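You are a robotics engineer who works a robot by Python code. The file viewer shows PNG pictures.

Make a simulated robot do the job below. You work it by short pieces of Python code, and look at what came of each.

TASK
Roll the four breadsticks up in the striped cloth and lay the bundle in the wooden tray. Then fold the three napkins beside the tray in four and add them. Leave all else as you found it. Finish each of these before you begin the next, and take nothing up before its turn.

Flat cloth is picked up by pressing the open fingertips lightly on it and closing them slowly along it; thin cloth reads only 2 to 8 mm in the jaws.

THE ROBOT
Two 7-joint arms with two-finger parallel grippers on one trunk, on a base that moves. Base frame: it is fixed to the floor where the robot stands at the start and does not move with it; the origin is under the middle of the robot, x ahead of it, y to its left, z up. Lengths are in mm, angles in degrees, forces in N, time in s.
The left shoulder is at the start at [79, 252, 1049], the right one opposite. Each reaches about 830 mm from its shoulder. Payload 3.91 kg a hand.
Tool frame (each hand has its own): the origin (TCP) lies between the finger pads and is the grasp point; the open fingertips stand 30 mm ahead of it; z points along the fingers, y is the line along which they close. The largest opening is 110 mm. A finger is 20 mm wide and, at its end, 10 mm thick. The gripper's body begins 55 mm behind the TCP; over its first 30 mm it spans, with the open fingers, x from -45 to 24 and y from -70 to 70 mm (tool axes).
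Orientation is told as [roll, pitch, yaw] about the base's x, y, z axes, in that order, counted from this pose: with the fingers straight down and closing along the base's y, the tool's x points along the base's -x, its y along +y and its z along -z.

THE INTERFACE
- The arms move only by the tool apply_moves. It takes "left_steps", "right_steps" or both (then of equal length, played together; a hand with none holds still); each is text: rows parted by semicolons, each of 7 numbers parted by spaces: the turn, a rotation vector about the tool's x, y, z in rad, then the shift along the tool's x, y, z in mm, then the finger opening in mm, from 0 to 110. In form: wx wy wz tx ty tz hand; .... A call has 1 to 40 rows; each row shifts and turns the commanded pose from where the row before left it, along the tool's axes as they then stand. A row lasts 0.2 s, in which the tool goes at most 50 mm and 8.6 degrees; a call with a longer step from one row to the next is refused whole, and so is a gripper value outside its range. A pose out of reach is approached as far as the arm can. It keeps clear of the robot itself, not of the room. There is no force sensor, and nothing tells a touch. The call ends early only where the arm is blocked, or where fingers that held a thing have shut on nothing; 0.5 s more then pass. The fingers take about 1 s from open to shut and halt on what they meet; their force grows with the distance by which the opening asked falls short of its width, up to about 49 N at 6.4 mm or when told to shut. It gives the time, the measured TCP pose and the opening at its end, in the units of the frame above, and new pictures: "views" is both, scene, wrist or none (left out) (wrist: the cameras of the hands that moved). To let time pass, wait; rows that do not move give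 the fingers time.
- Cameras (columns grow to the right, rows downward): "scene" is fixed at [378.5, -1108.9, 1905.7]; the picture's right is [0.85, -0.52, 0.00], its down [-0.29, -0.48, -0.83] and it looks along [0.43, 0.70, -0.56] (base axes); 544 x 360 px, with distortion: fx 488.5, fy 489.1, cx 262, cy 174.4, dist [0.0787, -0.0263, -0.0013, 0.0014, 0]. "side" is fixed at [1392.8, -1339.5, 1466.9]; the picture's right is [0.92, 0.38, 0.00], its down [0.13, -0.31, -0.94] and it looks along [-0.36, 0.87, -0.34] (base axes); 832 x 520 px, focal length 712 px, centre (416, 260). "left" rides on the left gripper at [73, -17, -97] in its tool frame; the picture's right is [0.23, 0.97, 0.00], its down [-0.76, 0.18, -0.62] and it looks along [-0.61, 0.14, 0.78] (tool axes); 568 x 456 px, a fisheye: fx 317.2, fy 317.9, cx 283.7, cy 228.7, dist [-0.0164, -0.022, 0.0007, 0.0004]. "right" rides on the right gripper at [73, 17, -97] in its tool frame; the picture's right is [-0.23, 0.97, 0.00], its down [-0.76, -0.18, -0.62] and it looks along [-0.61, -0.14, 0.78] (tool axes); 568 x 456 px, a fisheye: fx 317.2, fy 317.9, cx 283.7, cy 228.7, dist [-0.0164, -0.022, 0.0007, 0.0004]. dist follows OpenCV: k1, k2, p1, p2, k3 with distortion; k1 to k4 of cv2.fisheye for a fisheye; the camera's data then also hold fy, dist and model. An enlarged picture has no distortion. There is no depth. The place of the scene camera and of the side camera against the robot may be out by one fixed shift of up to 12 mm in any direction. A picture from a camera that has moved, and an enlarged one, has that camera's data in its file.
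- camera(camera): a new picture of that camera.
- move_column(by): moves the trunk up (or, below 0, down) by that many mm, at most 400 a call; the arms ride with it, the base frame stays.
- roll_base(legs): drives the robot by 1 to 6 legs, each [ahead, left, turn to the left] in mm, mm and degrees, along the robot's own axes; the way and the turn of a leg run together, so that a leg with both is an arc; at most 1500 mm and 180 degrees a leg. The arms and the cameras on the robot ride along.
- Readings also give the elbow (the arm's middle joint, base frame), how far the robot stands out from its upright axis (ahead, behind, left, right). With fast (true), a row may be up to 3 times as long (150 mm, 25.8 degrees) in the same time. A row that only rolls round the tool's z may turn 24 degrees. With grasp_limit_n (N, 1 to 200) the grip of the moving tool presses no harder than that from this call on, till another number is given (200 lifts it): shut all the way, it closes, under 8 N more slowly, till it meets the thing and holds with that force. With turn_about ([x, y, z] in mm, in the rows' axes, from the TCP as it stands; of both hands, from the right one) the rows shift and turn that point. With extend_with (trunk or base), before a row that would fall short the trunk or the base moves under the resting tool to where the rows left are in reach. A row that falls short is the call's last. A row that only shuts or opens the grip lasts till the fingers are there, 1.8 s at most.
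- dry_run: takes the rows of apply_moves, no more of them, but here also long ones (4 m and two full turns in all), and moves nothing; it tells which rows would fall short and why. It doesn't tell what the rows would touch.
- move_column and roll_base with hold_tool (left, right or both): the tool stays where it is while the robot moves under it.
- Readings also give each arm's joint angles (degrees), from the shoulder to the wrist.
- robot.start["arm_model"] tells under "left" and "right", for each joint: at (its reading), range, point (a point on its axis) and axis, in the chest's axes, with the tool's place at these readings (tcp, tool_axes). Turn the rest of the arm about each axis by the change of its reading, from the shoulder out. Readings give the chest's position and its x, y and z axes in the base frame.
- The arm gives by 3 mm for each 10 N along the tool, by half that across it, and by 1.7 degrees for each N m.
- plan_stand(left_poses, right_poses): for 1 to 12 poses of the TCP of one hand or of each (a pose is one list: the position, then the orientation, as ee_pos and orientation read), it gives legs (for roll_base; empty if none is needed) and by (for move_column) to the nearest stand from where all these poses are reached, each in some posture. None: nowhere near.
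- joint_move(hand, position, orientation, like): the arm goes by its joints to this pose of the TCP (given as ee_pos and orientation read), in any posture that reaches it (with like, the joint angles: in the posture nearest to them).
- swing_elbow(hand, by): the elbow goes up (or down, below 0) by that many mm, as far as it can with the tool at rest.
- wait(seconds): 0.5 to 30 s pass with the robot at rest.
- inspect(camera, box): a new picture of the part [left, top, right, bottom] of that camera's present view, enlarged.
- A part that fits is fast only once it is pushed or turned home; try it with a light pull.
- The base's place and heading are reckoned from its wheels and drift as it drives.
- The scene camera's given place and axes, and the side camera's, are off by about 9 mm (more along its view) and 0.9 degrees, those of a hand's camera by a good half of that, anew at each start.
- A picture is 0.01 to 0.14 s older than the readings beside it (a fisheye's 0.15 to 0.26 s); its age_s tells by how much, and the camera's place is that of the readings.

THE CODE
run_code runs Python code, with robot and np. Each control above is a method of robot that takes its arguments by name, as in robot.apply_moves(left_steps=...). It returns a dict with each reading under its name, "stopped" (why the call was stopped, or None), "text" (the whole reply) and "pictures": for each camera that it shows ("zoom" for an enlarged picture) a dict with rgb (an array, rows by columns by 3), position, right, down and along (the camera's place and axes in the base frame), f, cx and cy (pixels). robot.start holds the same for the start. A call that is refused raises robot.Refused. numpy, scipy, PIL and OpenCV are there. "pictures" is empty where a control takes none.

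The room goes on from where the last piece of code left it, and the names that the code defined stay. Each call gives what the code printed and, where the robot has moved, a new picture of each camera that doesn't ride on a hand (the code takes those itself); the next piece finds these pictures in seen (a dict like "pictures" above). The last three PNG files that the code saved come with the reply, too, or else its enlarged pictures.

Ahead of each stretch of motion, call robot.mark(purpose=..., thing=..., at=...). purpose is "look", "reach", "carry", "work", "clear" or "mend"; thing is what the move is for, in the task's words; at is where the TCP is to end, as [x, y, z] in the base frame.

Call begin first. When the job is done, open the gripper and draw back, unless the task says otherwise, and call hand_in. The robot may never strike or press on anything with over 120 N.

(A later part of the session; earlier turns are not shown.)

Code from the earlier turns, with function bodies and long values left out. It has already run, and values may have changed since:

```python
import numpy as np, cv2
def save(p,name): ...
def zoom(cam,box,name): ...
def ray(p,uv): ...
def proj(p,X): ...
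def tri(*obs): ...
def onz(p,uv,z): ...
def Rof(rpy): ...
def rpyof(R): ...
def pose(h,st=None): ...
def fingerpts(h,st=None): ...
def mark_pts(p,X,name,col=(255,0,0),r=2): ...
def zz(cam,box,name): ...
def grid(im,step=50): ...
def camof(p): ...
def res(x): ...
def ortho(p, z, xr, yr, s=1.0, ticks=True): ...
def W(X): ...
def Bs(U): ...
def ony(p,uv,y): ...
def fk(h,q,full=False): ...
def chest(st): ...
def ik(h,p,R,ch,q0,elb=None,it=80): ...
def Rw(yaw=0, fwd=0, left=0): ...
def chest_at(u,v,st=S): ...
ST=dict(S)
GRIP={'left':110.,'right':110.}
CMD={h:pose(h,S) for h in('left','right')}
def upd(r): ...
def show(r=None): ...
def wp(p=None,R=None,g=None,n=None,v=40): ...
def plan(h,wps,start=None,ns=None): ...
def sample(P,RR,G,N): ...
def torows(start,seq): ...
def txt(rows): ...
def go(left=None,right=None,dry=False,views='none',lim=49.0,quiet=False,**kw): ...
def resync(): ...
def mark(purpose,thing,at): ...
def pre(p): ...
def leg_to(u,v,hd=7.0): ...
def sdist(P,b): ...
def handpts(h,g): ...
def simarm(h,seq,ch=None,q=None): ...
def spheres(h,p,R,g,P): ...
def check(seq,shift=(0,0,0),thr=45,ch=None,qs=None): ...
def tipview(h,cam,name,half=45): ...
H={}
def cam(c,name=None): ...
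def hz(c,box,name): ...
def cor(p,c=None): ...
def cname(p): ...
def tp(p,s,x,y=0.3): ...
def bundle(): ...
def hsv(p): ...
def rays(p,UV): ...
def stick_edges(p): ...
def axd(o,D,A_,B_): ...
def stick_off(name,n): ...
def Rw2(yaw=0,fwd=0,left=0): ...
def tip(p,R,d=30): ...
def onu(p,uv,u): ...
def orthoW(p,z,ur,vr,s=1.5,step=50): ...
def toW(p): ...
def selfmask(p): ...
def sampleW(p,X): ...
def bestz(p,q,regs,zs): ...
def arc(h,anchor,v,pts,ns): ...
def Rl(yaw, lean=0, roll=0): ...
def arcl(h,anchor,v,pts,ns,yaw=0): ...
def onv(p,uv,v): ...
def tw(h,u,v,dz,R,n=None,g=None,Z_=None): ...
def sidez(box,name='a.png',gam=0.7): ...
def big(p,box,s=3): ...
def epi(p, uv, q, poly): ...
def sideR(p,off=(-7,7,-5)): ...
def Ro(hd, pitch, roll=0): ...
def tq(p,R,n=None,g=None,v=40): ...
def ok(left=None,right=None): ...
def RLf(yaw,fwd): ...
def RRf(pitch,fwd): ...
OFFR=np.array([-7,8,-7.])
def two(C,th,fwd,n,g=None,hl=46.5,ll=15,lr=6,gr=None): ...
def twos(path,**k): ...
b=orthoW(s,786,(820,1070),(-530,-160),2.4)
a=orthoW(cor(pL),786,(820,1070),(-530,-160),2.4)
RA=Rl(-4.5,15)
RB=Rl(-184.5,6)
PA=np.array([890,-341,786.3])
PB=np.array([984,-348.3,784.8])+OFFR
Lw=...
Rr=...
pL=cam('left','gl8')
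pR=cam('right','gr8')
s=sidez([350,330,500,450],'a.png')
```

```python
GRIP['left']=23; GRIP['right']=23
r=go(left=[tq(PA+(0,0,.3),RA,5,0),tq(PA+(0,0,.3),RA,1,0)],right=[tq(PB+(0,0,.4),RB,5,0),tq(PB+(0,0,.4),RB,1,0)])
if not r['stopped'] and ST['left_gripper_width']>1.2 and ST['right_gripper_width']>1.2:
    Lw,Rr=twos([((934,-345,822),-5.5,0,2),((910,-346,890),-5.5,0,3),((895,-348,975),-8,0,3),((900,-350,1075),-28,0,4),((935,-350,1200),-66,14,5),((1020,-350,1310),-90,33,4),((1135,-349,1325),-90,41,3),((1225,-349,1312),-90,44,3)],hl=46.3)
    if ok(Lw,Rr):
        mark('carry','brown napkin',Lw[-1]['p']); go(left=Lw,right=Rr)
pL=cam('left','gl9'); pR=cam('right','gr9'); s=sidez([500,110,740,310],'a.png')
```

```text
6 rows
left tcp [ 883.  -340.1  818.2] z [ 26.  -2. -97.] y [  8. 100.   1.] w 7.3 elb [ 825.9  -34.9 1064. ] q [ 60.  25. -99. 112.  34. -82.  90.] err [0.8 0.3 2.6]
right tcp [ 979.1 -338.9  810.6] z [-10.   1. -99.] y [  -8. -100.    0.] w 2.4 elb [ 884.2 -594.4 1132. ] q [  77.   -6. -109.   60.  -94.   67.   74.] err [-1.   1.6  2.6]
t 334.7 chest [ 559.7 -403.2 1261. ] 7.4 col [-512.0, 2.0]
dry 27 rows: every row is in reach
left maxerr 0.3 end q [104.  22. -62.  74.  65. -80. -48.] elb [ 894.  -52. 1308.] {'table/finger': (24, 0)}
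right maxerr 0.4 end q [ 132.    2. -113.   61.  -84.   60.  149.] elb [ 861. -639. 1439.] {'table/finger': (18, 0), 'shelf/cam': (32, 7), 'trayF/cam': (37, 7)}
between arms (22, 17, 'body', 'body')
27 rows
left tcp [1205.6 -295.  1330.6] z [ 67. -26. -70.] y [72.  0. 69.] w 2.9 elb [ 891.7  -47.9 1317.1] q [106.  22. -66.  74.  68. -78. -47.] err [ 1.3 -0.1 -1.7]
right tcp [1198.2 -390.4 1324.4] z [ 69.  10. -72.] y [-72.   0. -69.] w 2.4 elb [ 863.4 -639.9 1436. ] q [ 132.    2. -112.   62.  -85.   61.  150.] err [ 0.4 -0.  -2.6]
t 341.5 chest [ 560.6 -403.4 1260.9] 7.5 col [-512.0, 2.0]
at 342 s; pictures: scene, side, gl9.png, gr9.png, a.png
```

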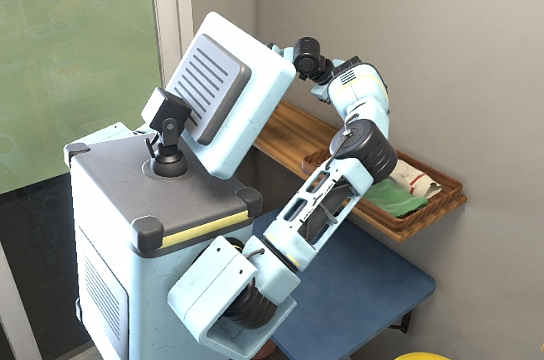

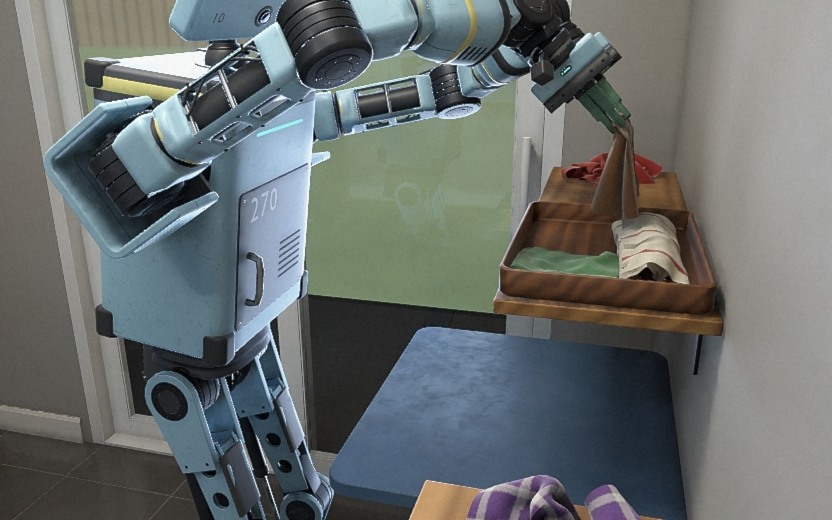

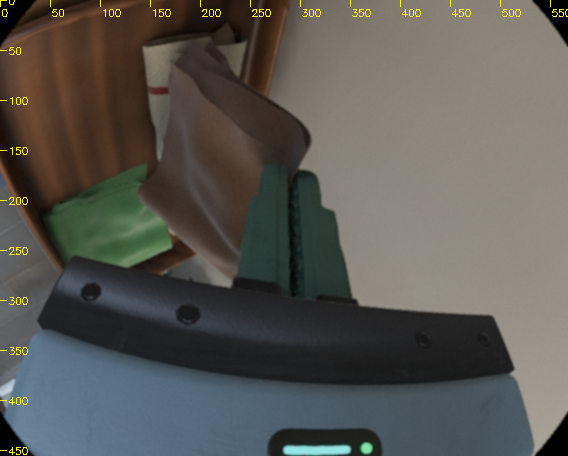

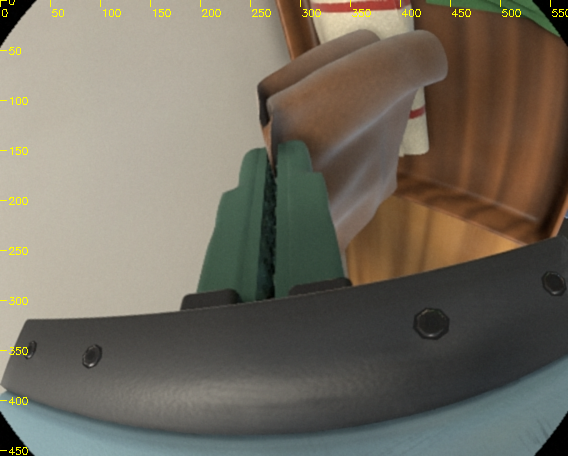

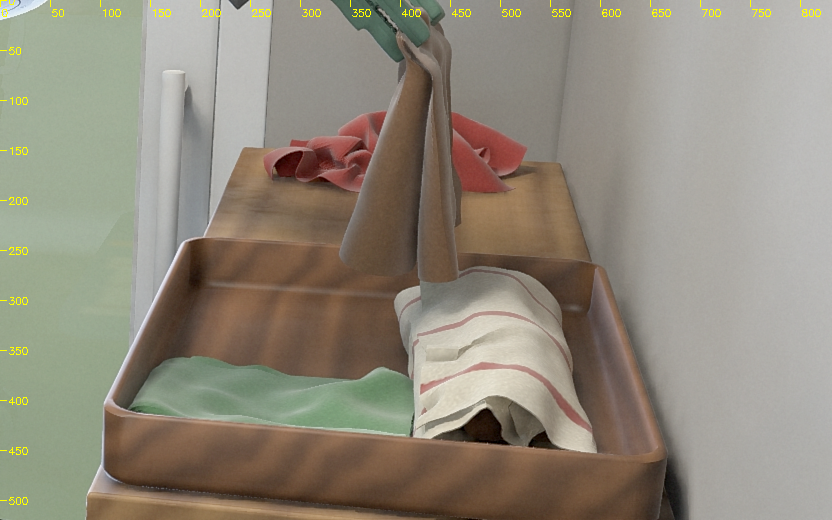

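```python
print(np.round(onv(s,(342,258),-415)),np.round(onv(s,(380,275),-420)),np.round(onv(s,(440,282),-420)))
Lw,Rr=twos([((1272,-349,1306),-90,48,2),((1274,-349,1284),-90,48,2),((1240,-349,1264),-90,44,2),((1205,-349,1222),-90,38,2),((1168,-349,1180),-90,33,3)],hl=46.3)
if ok(Lw,Rr):
    mark('carry','brown napkin',Lw[-1]['p']); go(left=Lw,right=Rr)
    pL=cam('left','gl9'); pR=cam('right','gr9'); s=sidez([500,160,740,320],'a.png')
```

```text
[1194. -415. 1188.] [1216. -420. 1181.] [1250. -420. 1179.]
dry 11 rows: every row is in reach
left maxerr 0.4 end q [ 95.  30. -69.  91.  68. -80. -36.] elb [ 882.  -10. 1254.] {'trayL/finger': (37, 10)}
right maxerr 0.5 end q [ 127.    7. -116.   79.  -87.   58.  162.] elb [ 878. -666. 1411.] {}
between arms (25, 0, 'body', 'body')
11 rows
left tcp [1152.  -294.5 1201.8] z [ 52. -26. -81.] y [84.  0. 54.] w 2.9 elb [ 882.4   -9.6 1251.7] q [ 94.  30. -68.  91.  68. -80. -36.] err [ 0.5  0.5 -2.1]
right tcp [1144.9 -390.  1196.4] z [ 54.  11. -84.] y [-84.  -0. -54.] w 2.2 elb [ 878.3 -665.8 1411.2] q [ 127.    7. -116.   80.  -87.   58.  162.] err [-0.5  0.4 -2.1]
t 345.9 chest [ 560.8 -403.4 1260.9] 7.5 col [-512.0, 2.0]
at 346 s; pictures: scene, side, gl9.png, gr9.png, a.png
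```

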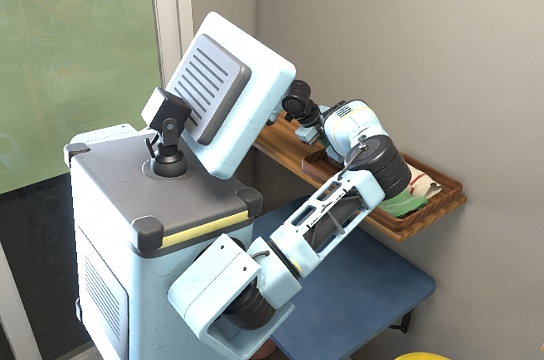

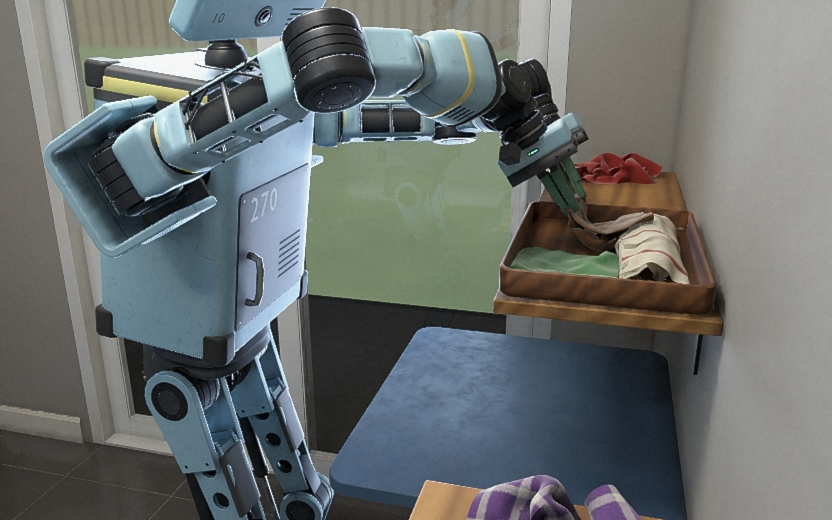

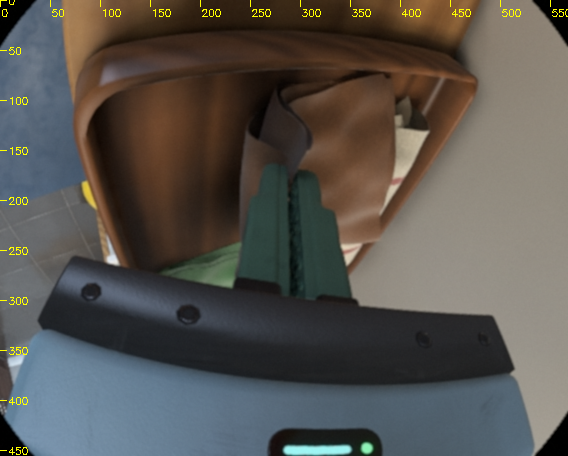

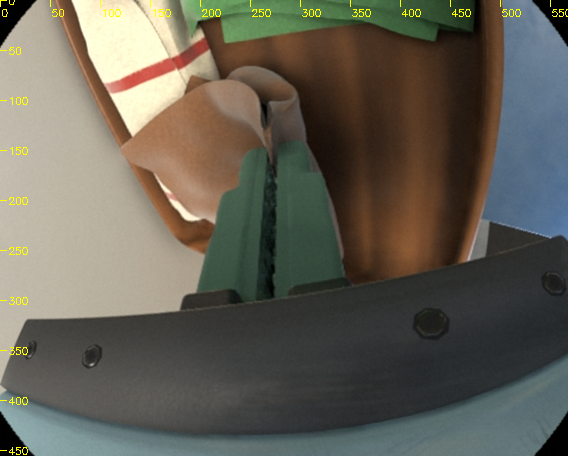

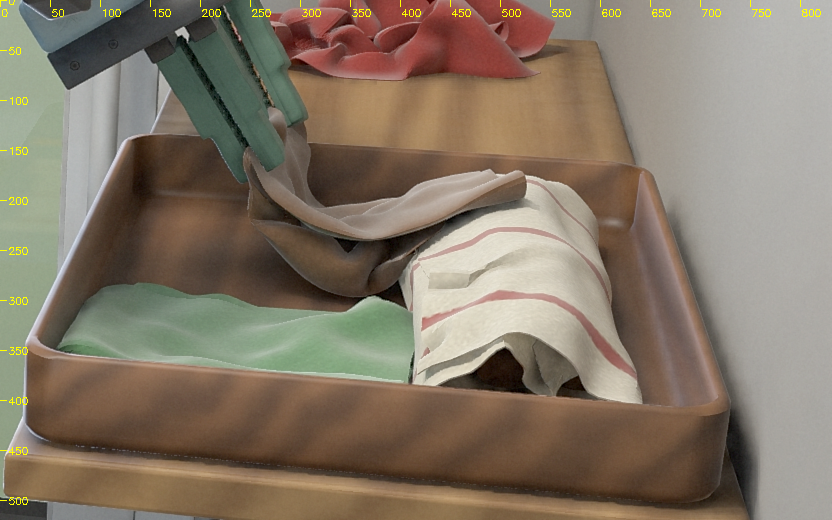

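```python
Lw,Rr=twos([((1135,-350,1168),-90,30,2),((1111,-351,1162),-90,27,2),((1118,-351,1137),-90,24,3)],hl=46.3)
if ok(Lw,Rr):
    mark('carry','brown napkin',Lw[-1]['p']); go(left=Lw,right=Rr)
    pL=cam('left','gl9'); pR=cam('right','gr9'); s=sidez([490,180,700,310],'a.png')
```

```text
dry 7 rows: every row is in reach
left maxerr 0.5 end q [ 91.  32. -69.  98.  73. -84. -31.] elb [ 876.    2. 1236.] {'trayL/finger': (25, 6), 'trayF/finger': (7, 6), 'shelf/finger': (18, 6)}
right maxerr 0.4 end q [ 125.    9. -115.   86.  -82.   60.  165.] elb [ 882. -677. 1403.] {'trayF/finger': (2, 6), 'shelf/finger': (13, 6)}
between arms (26, 4, 'body', 'body')
7 rows
left tcp [1105.5 -296.6 1161.6] z [ 39. -26. -88.] y [91.  0. 41.] w 2.9 elb [ 875.8    2.4 1237.9] q [ 92.  32. -70.  98.  73. -83. -30.] err [ 0.   0.3 -1.5]
right tcp [1098.5 -392.1 1156.5] z [ 41.  10. -91.] y [-91.   0. -41.] w 2.2 elb [ 881.9 -677.6 1401. ] q [ 125.    9. -115.   86.  -83.   60.  165.] err [-1.1  0.3 -1.1]
t 348.4 chest [ 560.3 -403.4 1261. ] 7.5 col [-512.0, 2.0]
at 348 s; pictures: scene, side, gl9.png, gr9.png, a.png
```

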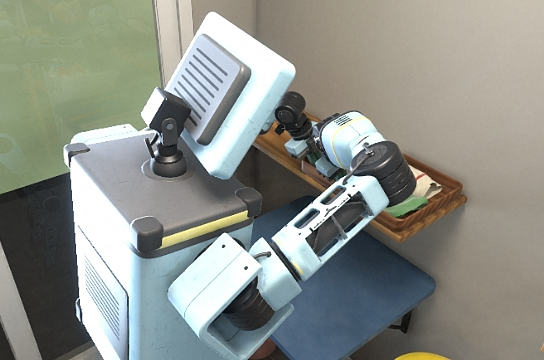

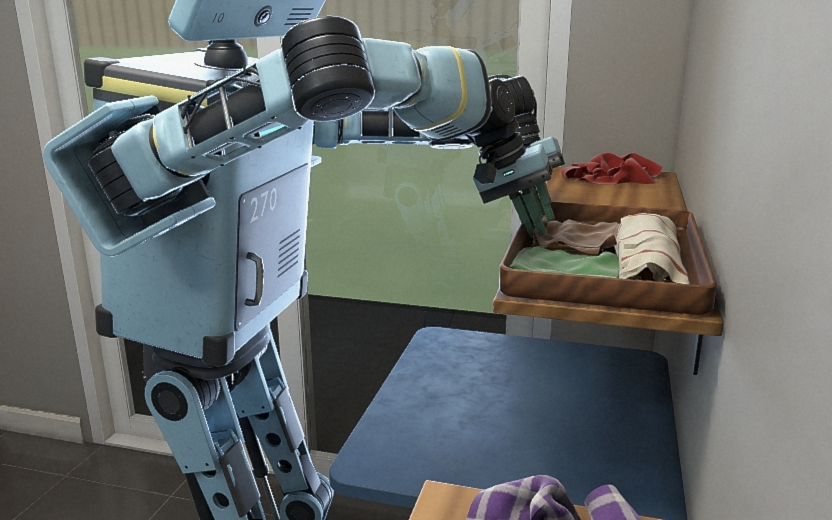

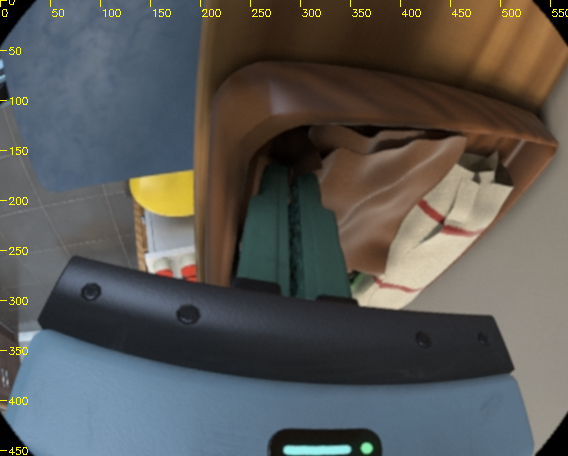

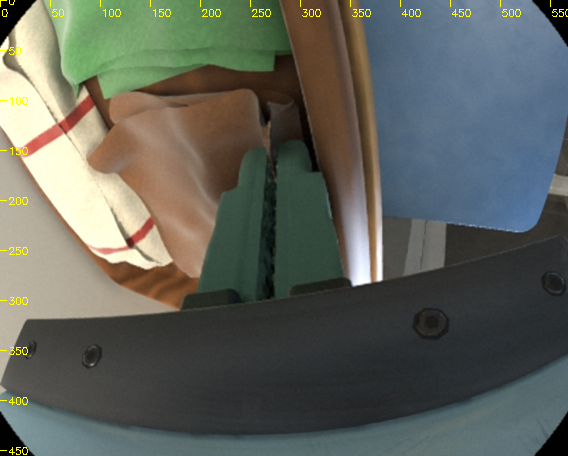

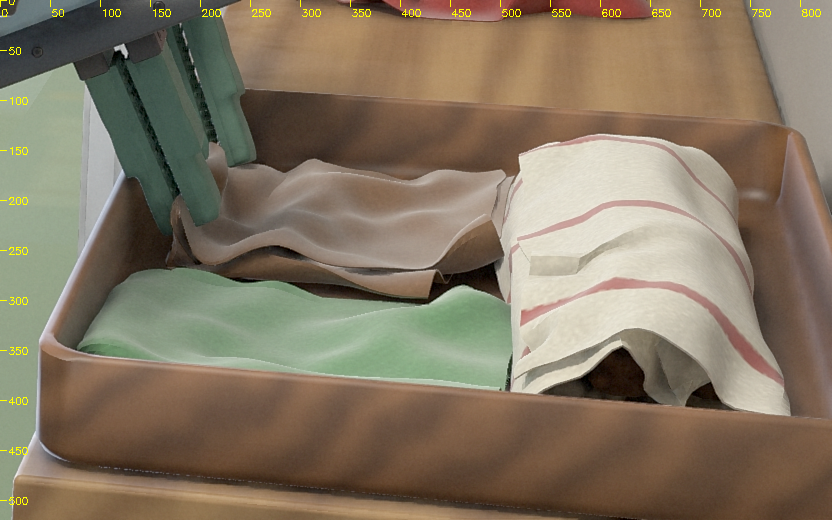

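```python
GRIP['left']=3; GRIP['right']=3
Lw,Rr=twos([((1122,-351,1140),-90,22,2,12),((1112,-351,1172),-90,18,2,12),((1124,-351,1186),-90,14,2,8)],hl=46.3)
if ok(Lw,Rr):
    mark('clear','brown napkin',Lw[-1]['p']); go(left=Lw,right=Rr)
    pL=cam('left','gl9'); pR=cam('right','gr9'); s=sidez([490,180,700,310],'a.png')
```

```text
dry 6 rows: every row is in reach
left maxerr 0.1 end q [ 98.  26. -67.  83.  85. -93. -36.] elb [ 890.  -29. 1273.] {'shelf/finger': (18, 0), 'trayF/finger': (7, 0), 'trayL/finger': (25, 0)}
right maxerr 0.3 end q [ 124.    6. -109.   70.  -69.   73.  150.] elb [ 883. -662. 1400.] {'shelf/finger': (13, 0), 'trayF/finger': (2, 0)}
between arms (26, 0, 'body', 'body')
6 rows
left tcp [1116.9 -296.1 1212.2] z [ 23. -26. -94.] y [97.  0. 24.] w 7.9 elb [ 890.2  -28.6 1270.1] q [ 97.  26. -66.  83.  84. -93. -36.] err [ 0.7  0.8 -1.7]
right tcp [1109.8 -391.8 1206.5] z [ 24.  11. -96.] y [-97.  -0. -24.] w 8.7 elb [ 883.7 -662.8 1399.1] q [ 124.    6. -108.   71.  -69.   73.  150.] err [-0.7  0.7 -1.6]
t 350.8 chest [ 560.6 -403.2 1261. ] 7.5 col [-512.0, 2.0]
at 351 s; pictures: scene, side, gl9.png, gr9.png, a.png
```

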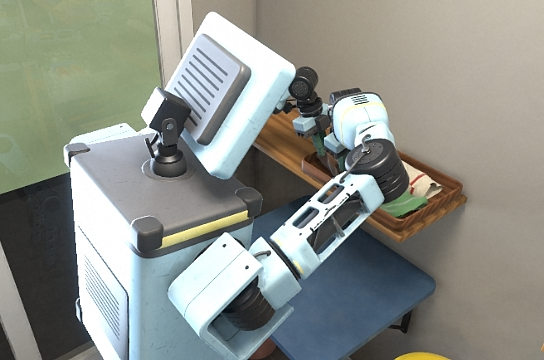

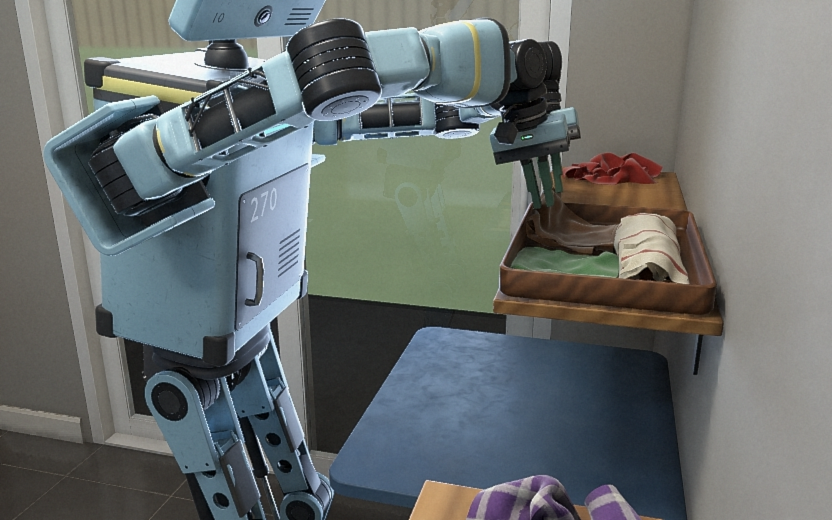

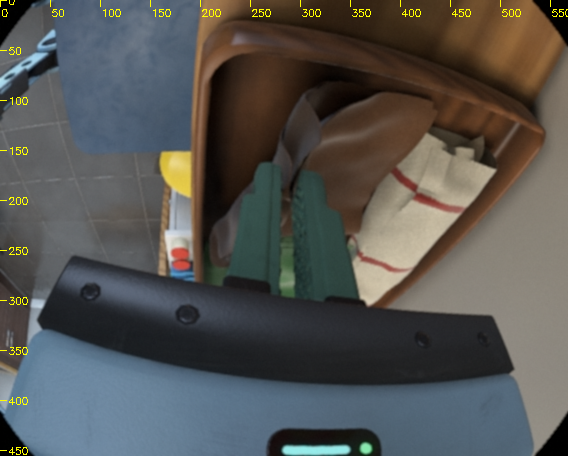

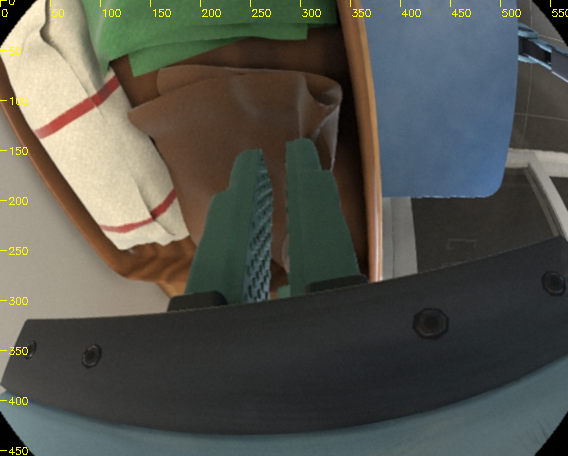

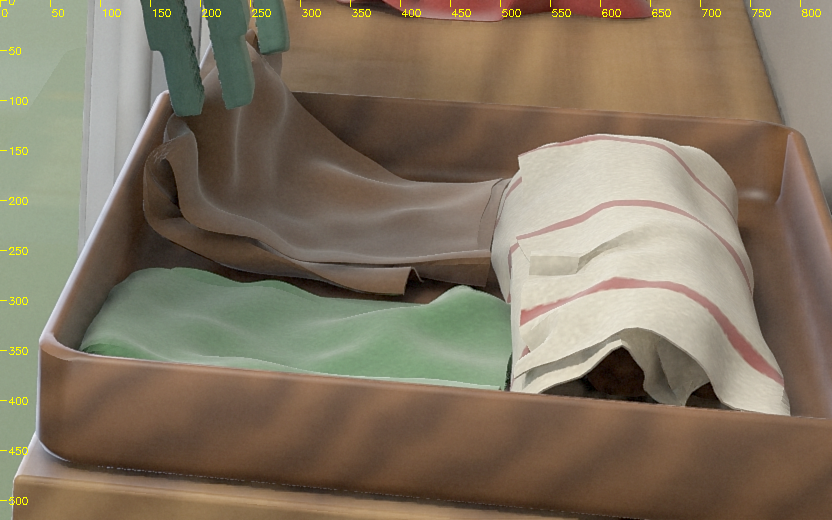

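```python
GRIP['left']=8
a,_=two((1118,-349,1160),-90,18,2,8,hl=46.3); b,_=two((1121,-349,1140),-90,16,2,10,hl=46.3); c,_=two((1130,-349,1140),-90,14,3,32,hl=46.3); d,_=two((1130,-349,1140),-90,14,1,32,hl=46.3); e,_=two((1128,-351,1186),-90,14,3,32,hl=46.3)
Lw=[a,b,c,d,e]
if ok(Lw):
    mark('mend','brown napkin',e['p']); go(left=Lw)
    pL=cam('left','gl9'); pR=cam('right','gr9'); s=sidez([490,180,700,310],'a.png')
```

```text
dry 11 rows: every row is in reach
left maxerr 0.3 end q [ 98.  26. -67.  82.  84. -93. -37.] elb [ 891.  -32. 1272.] {'trayF/finger': (10, 6), 'trayL/finger': (24, 7), 'shelf/finger': (19, 6)}
between arms (25, 0, 'body', 'body')
11 rows
left tcp [1120.1 -296.2 1211.6] z [ 24. -26. -94.] y [97.  0. 24.] w 31.6 elb [ 890.9  -29.7 1272. ] q [ 98.  26. -67.  82.  84. -93. -37.] err [-0.1  0.7 -2.3]
right tcp [1109.9 -392.  1206.1] z [ 24.  11. -96.] y [-97.  -0. -24.] w 8.7 elb [ 884.7 -662.9 1399.1] q [ 124.    6. -108.   71.  -69.   73.  150.] err [-0.7  0.4 -2. ]
t 353.5 chest [ 561.  -403.4 1260.7] 7.6 col [-512.0, 2.0]
at 353 s; pictures: scene, side, gl9.png, gr9.png, a.png
```

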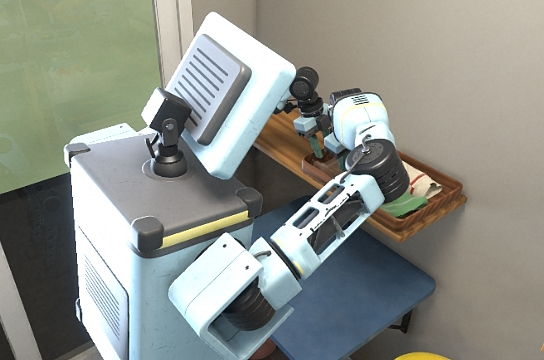

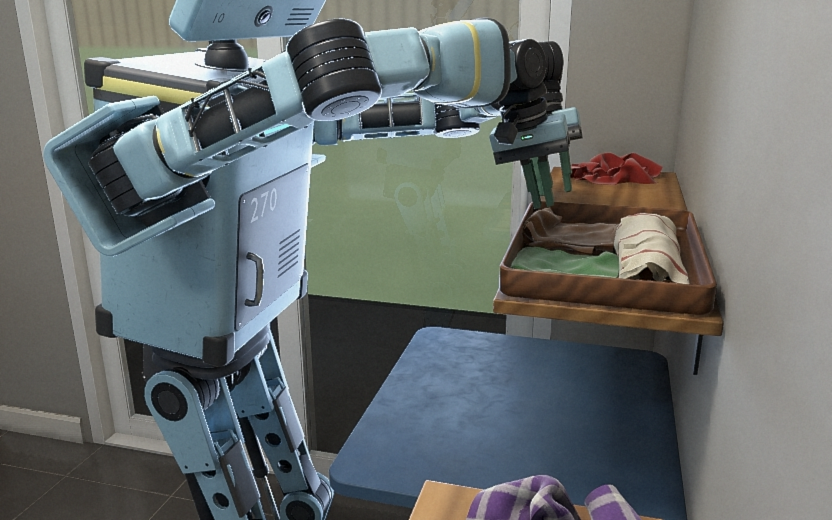

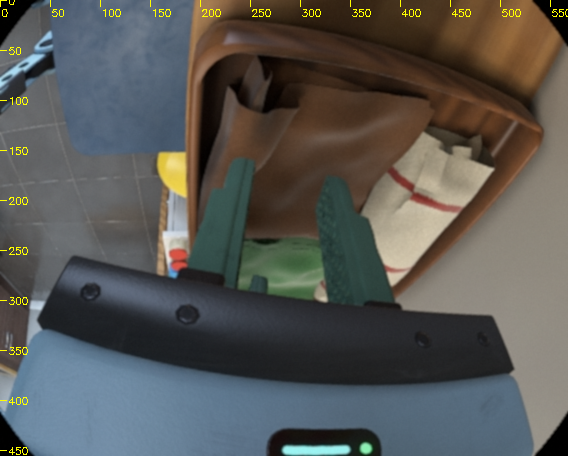

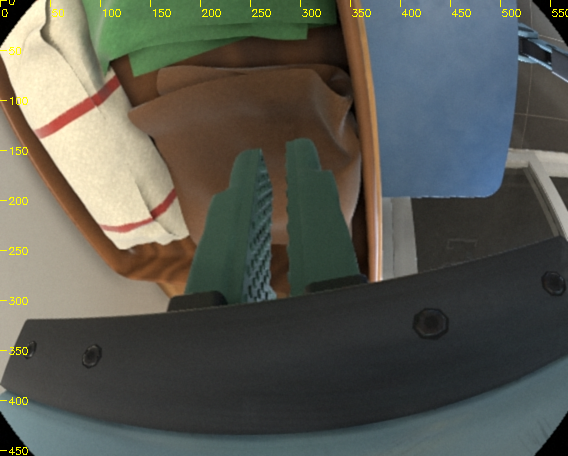

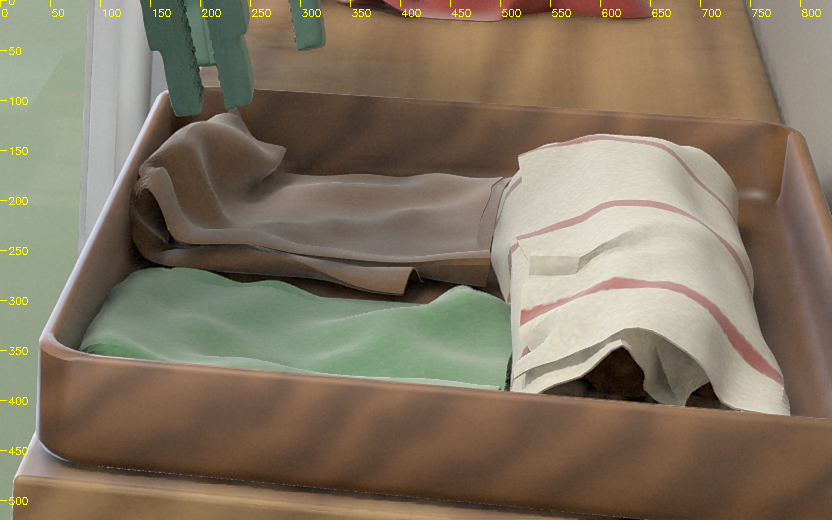

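```python
q=hz('left',[190,40,440,260],'z2'); save(grid(np.clip((q['rgb']/255.)**0.7*300,0,255).astype(np.uint8)),'c.png'); q2=hz('right',[120,40,380,260],'z1'); save(grid(np.clip((q2['rgb']/255.)**0.7*300,0,255).astype(np.uint8)),'b.png')
a=orthoW(cor(pL),1124,(1060,1290),(-480,-240),2.4); b=orthoW(cor(pR),1118,(1060,1290),(-480,-240),2.4); save(np.clip(np.hstack([a,b])*1.5,0,255).astype(np.uint8),'o2.png')
```

```text
at 353 s; pictures: c.png, b.png, o2.png
```

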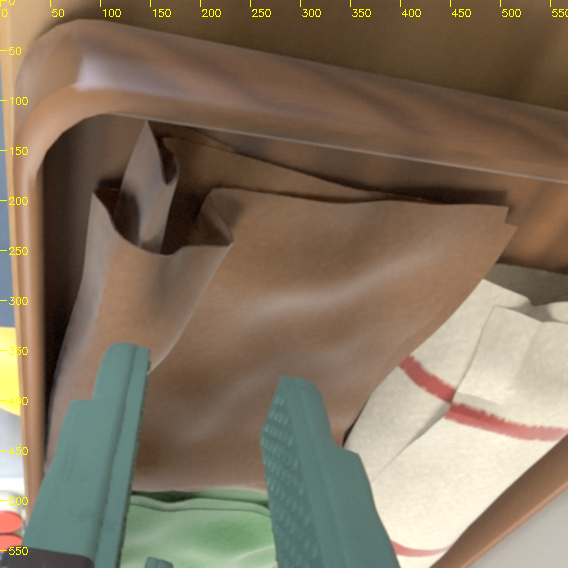

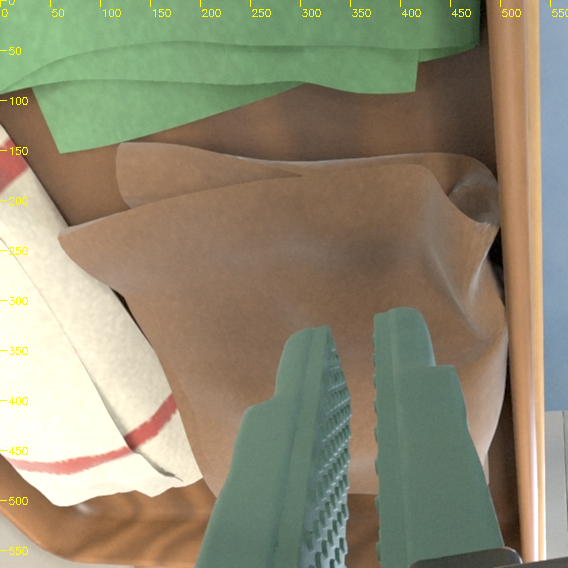

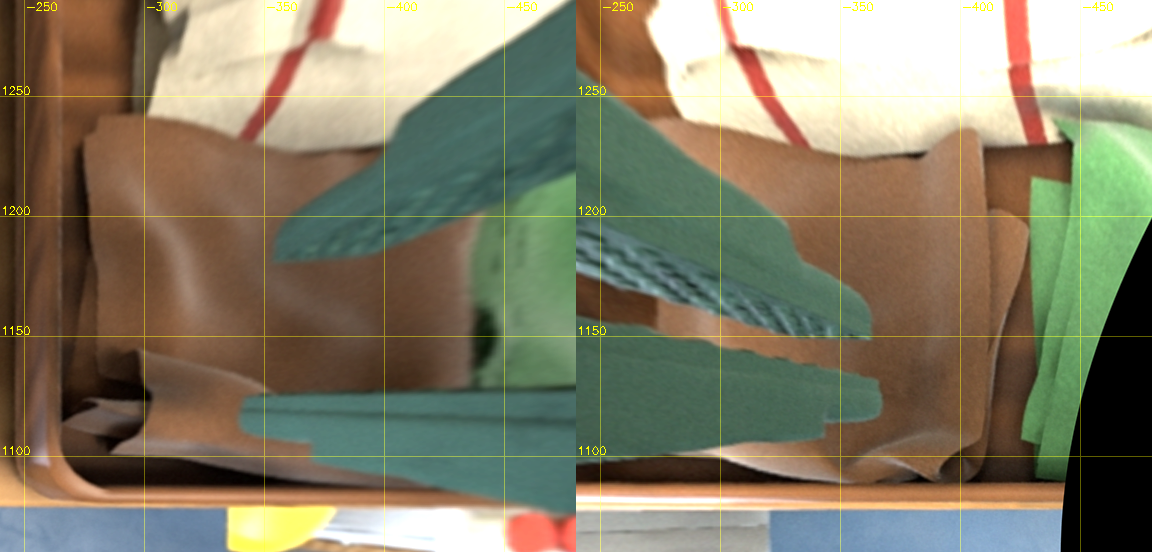

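```python
GRIP['left']=31; GRIP['right']=9
Lw,Rr=twos([((1160,-349,1178),-90,13,3,4),((1170,-348,1146),-90,13,2,0),((1152,-348,1135),-90,12,2,0),((1126,-348,1133),-90,11,2,0),((1123,-348,1127.5),-90,11,2,0)],hl=47)
for w,dz in zip(Rr,(0,-2,-3,-3,-3)): w['p']=w['p']+np.array([0,0,dz])
if ok(Lw,Rr):
    mark('work','brown napkin',Lw[-1]['p']); go(left=Lw,right=Rr)
    pL=cam('left','gl9'); pR=cam('right','gr9'); s=sidez([490,180,700,310],'a.png')
```

```text
dry 11 rows: every row is in reach
left maxerr 0.4 end q [ 93.  27. -69.  84.  83. -90. -37.] elb [ 888.  -23. 1242.] {'trayF/finger': (13, 10), 'trayL/finger': (20, 10), 'shelf/finger': (11, 10)}
right maxerr 0.4 end q [ 119.    6. -111.   71.  -70.   70.  151.] elb [ 897. -659. 1369.] {'trayF/finger': (7, 10), 'shelf/finger': (3, 10), 'trayF/body': (44, 10)}
between arms (27, 0, 'body', 'body')
11 rows
left tcp [1117.6 -292.3 1157.5] z [ 19. -26. -95.] y [98.  0. 19.] w 0.0 elb [ 886.7  -22.4 1243.9] q [ 92.  27. -69.  84.  83. -90. -37.] err [0.9 1.  1.7]
right tcp [1111.2 -389.9 1147.9] z [ 19.  11. -98.] y [-98.  -0. -19.] w 0.0 elb [ 896.3 -659.3 1368. ] q [ 118.    6. -110.   71.  -71.   70.  150.] err [0.1 0.2 1. ]
t 355.9 chest [ 559.7 -403.4 1261.6] 7.2 col [-512.0, 2.0]
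at 356 s; pictures: scene, side, gl9.png, gr9.png, a.png
```

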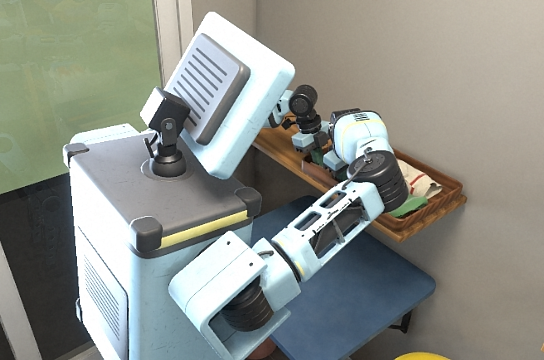

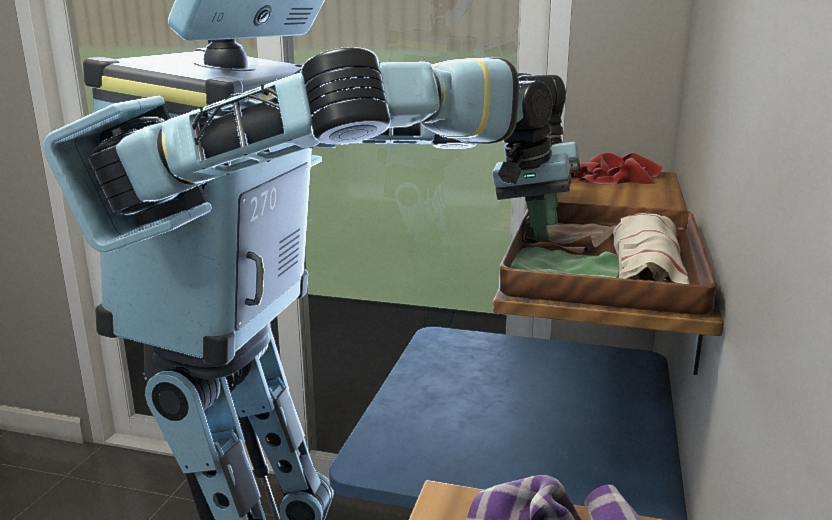

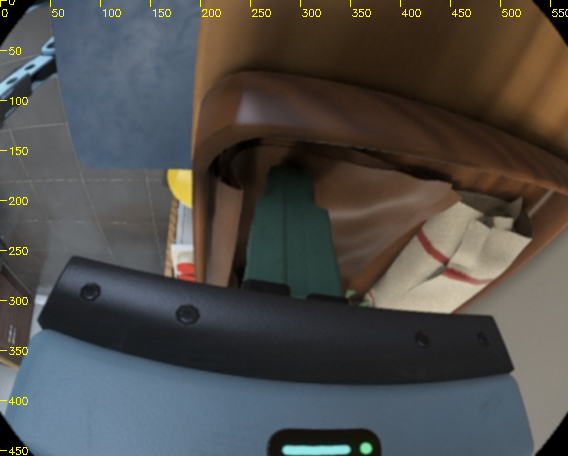

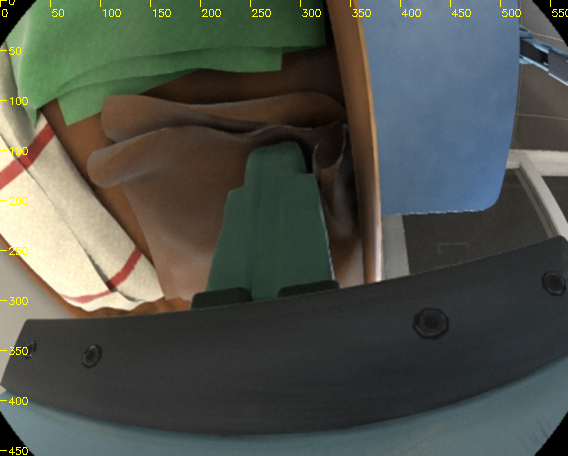

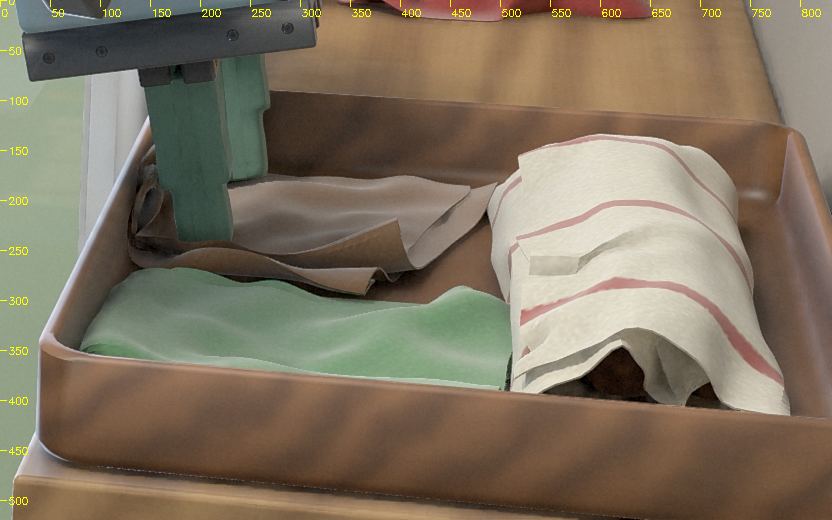

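```python
pl,Rl_=W(CMD['left'][0]),CMD['left'][1]; pr,Rr_=W(CMD['right'][0]),CMD['right'][1]
Lw=[wp(pl+(30,-2,0.5),Rl_,0,5)]; Rr=[wp(pr+(36,-1,0),Rr_,0,5)]
if ok(Lw,Rr):
    mark('work','brown napkin',Lw[-1]['p']); go(left=Lw,right=Rr)
    pL=cam('left','gl9'); pR=cam('right','gr9'); s=sidez([490,180,700,310],'a.png')
```

```text
dry 5 rows: every row is in reach
left maxerr 0.1 end q [ 93.  23. -69.  74.  83. -89. -42.] elb [ 895.  -44. 1249.] {'shelf/finger': (11, 0), 'trayF/finger': (19, 0), 'trayL/finger': (21, 0), 'trayF/body': (41, 4), 'trayL/body': (41, 4)}
right maxerr 0.2 end q [ 115.    2. -110.   58.  -70.   73.  143.] elb [ 901. -636. 1352.] {'shelf/finger': (3, 4), 'trayF/body': (37, 4), 'trayF/finger': (14, 0)}
between arms (28, 2, 'body', 'body')
5 rows
left tcp [1145.7 -294.4 1157. ] z [ 18. -26. -95.] y [98.  0. 19.] w 0.0 elb [ 895.3  -44.2 1247.9] q [ 93.  23. -69.  74.  83. -89. -42.] err [-1.   0.8  0.7]
right tcp [1144.9 -390.8 1147.7] z [ 18.  11. -98.] y [-98.  -0. -18.] w 0.0 elb [ 901.  -636.7 1351.1] q [ 115.    2. -110.   58.  -70.   73.  142.] err [-2.2  0.3  0.8]
t 357.3 chest [ 558.8 -403.4 1261.5] 7.3 col [-512.0, 2.0]
at 357 s; pictures: scene, side, gl9.png, gr9.png, a.png
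```

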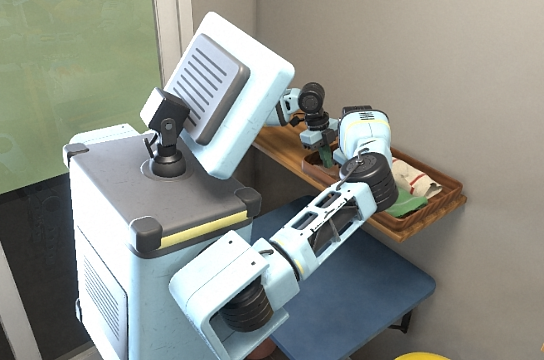

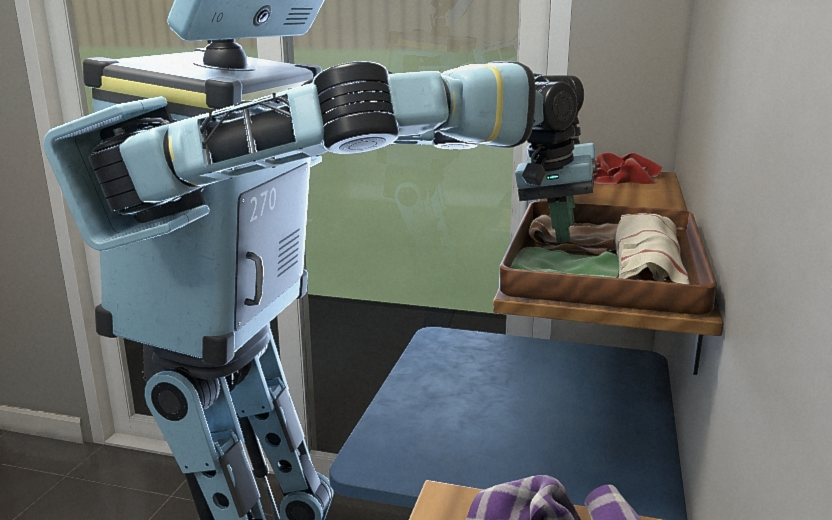

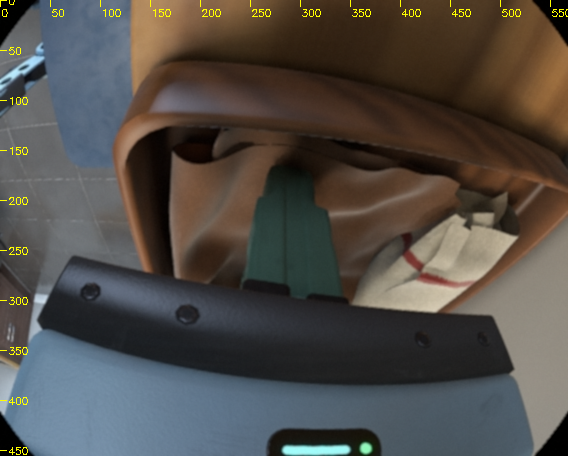

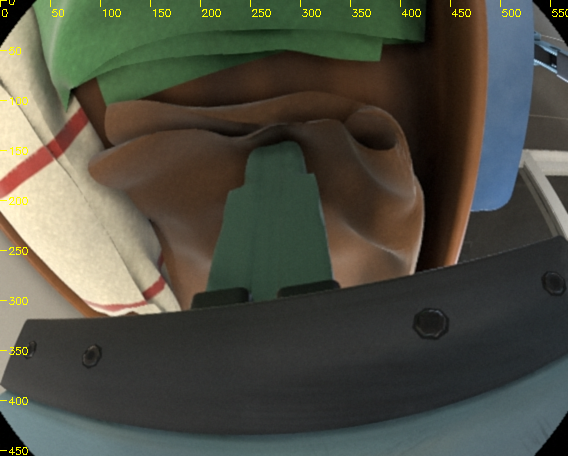

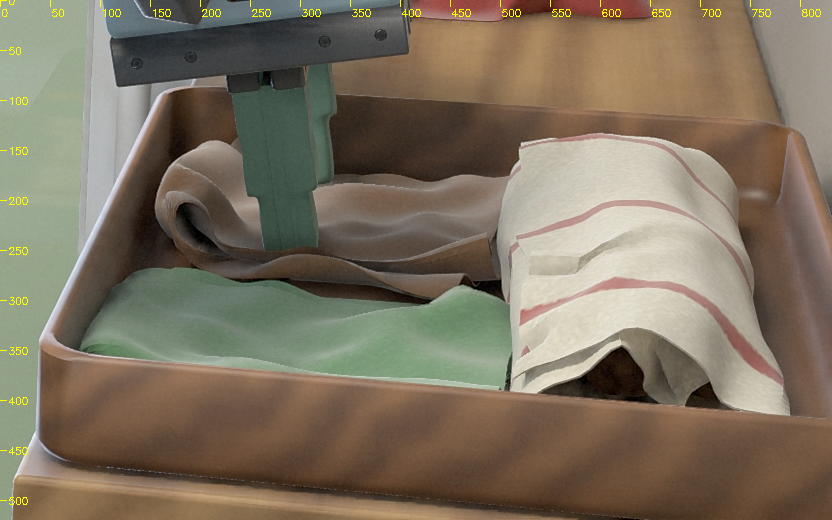

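```python
Lw,Rr=twos([((1155,-349,1160),-90,11,2,0),((1132,-350,1170),-90,11,1,0),((1124,-352,1150),-90,11,1,0),((1122,-352,1135),-90,11,1,0),((1122,-352,1127.5),-90,11,2,0)],hl=47)
for w,dz in zip(Rr,(0,0,-2,-3,-3)): w['p']=w['p']+np.array([0,0,dz])
if ok(Lw,Rr):
    mark('work','brown napkin',Lw[-1]['p']); go(left=Lw,right=Rr)
    pL=cam('left','gl9'); pR=cam('right','gr9'); s=sidez([490,180,700,310],'a.png'); s=sidez([555,140,675,200],'b.png')
```

```text
dry 7 rows: every row is in reach
left maxerr 0.4 end q [ 92.  27. -69.  83.  83. -90. -37.] elb [ 887.  -26. 1243.] {'shelf/finger': (11, 6), 'trayL/finger': (24, 5), 'trayF/finger': (12, 6)}
right maxerr 0.4 end q [ 118.    6. -110.   71.  -71.   70.  150.] elb [ 895. -663. 1368.] {'shelf/finger': (3, 6), 'trayF/finger': (6, 6), 'trayF/body': (44, 6)}
between arms (28, 2, 'body', 'body')
7 rows
left tcp [1115.3 -296.3 1157.5] z [ 19. -26. -95.] y [98.  0. 19.] w 0.0 elb [ 888.   -23.5 1244.9] q [ 93.  27. -69.  84.  84. -89. -36.] err [-0.4  0.9  1.7]
right tcp [1109.8 -393.8 1148.5] z [ 19.  11. -98.] y [-98.  -0. -19.] w 0.0 elb [ 894.8 -663.1 1372.1] q [ 119.    6. -111.   72.  -70.   70.  150.] err [-0.3  0.3  1.6]
t 359.0 chest [ 559.2 -403.4 1261.4] 7.3 col [-512.0, 2.0]
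at 359 s; pictures: scene, side, gr9.png, a.png, b.png
```

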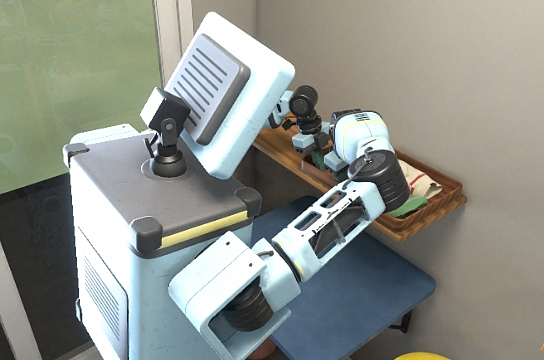

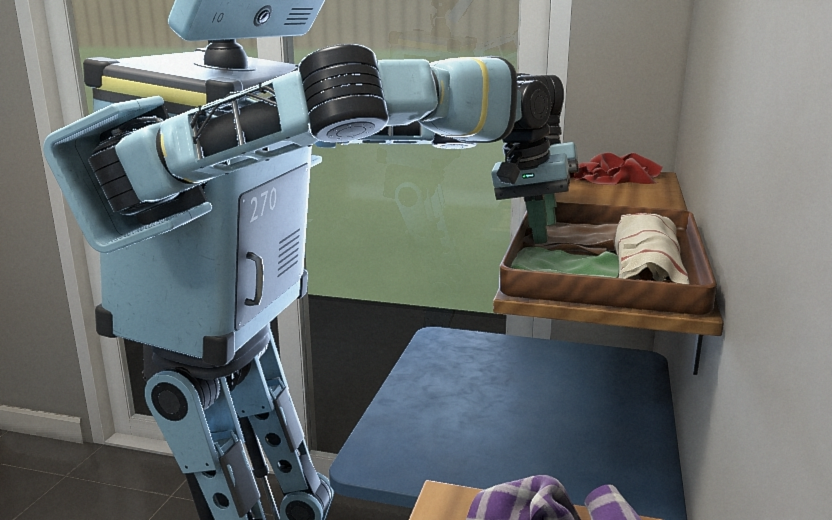

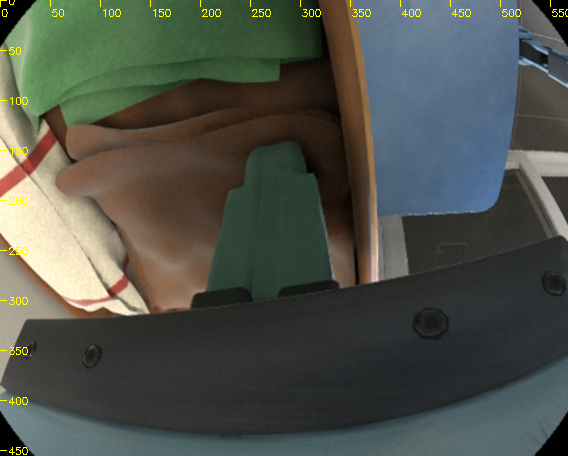

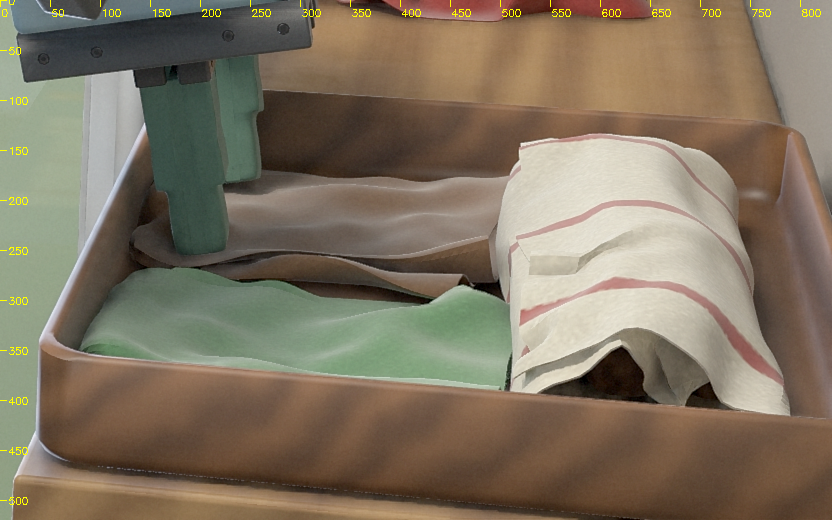

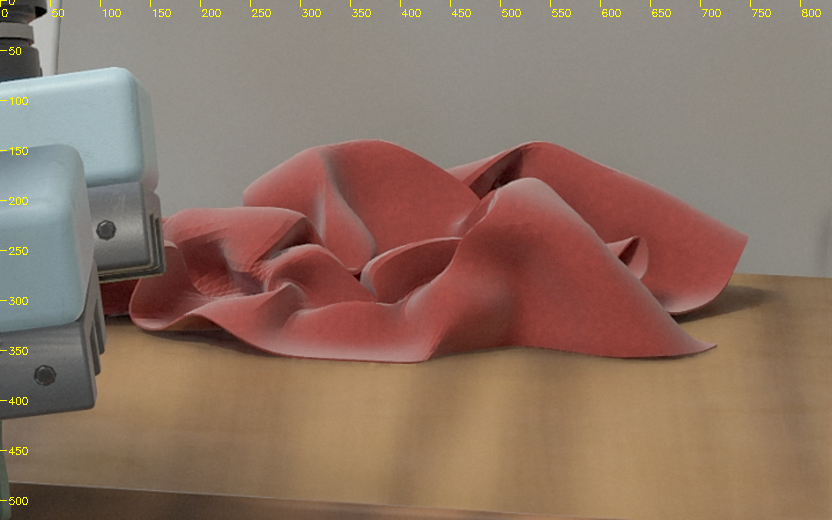

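```python
c=[]
for k,p in H.items():
    if isinstance(p,dict) and p.get('cam')=='left':
        P=W(p['position'])
        if P[1]>-200 and P[2]>1200 and P[0]>950: c.append(k); print(k,np.round(P),p['rgb'].shape,round(float(p['f'])))
ims=[np.clip(orthoW(cor(H[k]),1120,(1080,1360),(40,290),1.6)*1.4,0,255).astype(np.uint8) for k in c[:6]]
while len(ims)%3: ims.append(ims[0]*0)
save(np.vstack([np.hstack(ims[i:i+3]) for i in range(0,len(ims),3)]),'o1.png')
```

```text
bl1 [1034. -113. 1312.] (456, 568, 3) 317
bl1z [1034. -113. 1312.] (568, 568, 3) 892
bl2 [1158. -112. 1244.] (456, 568, 3) 317
at 359 s; pictures: o1.png
```

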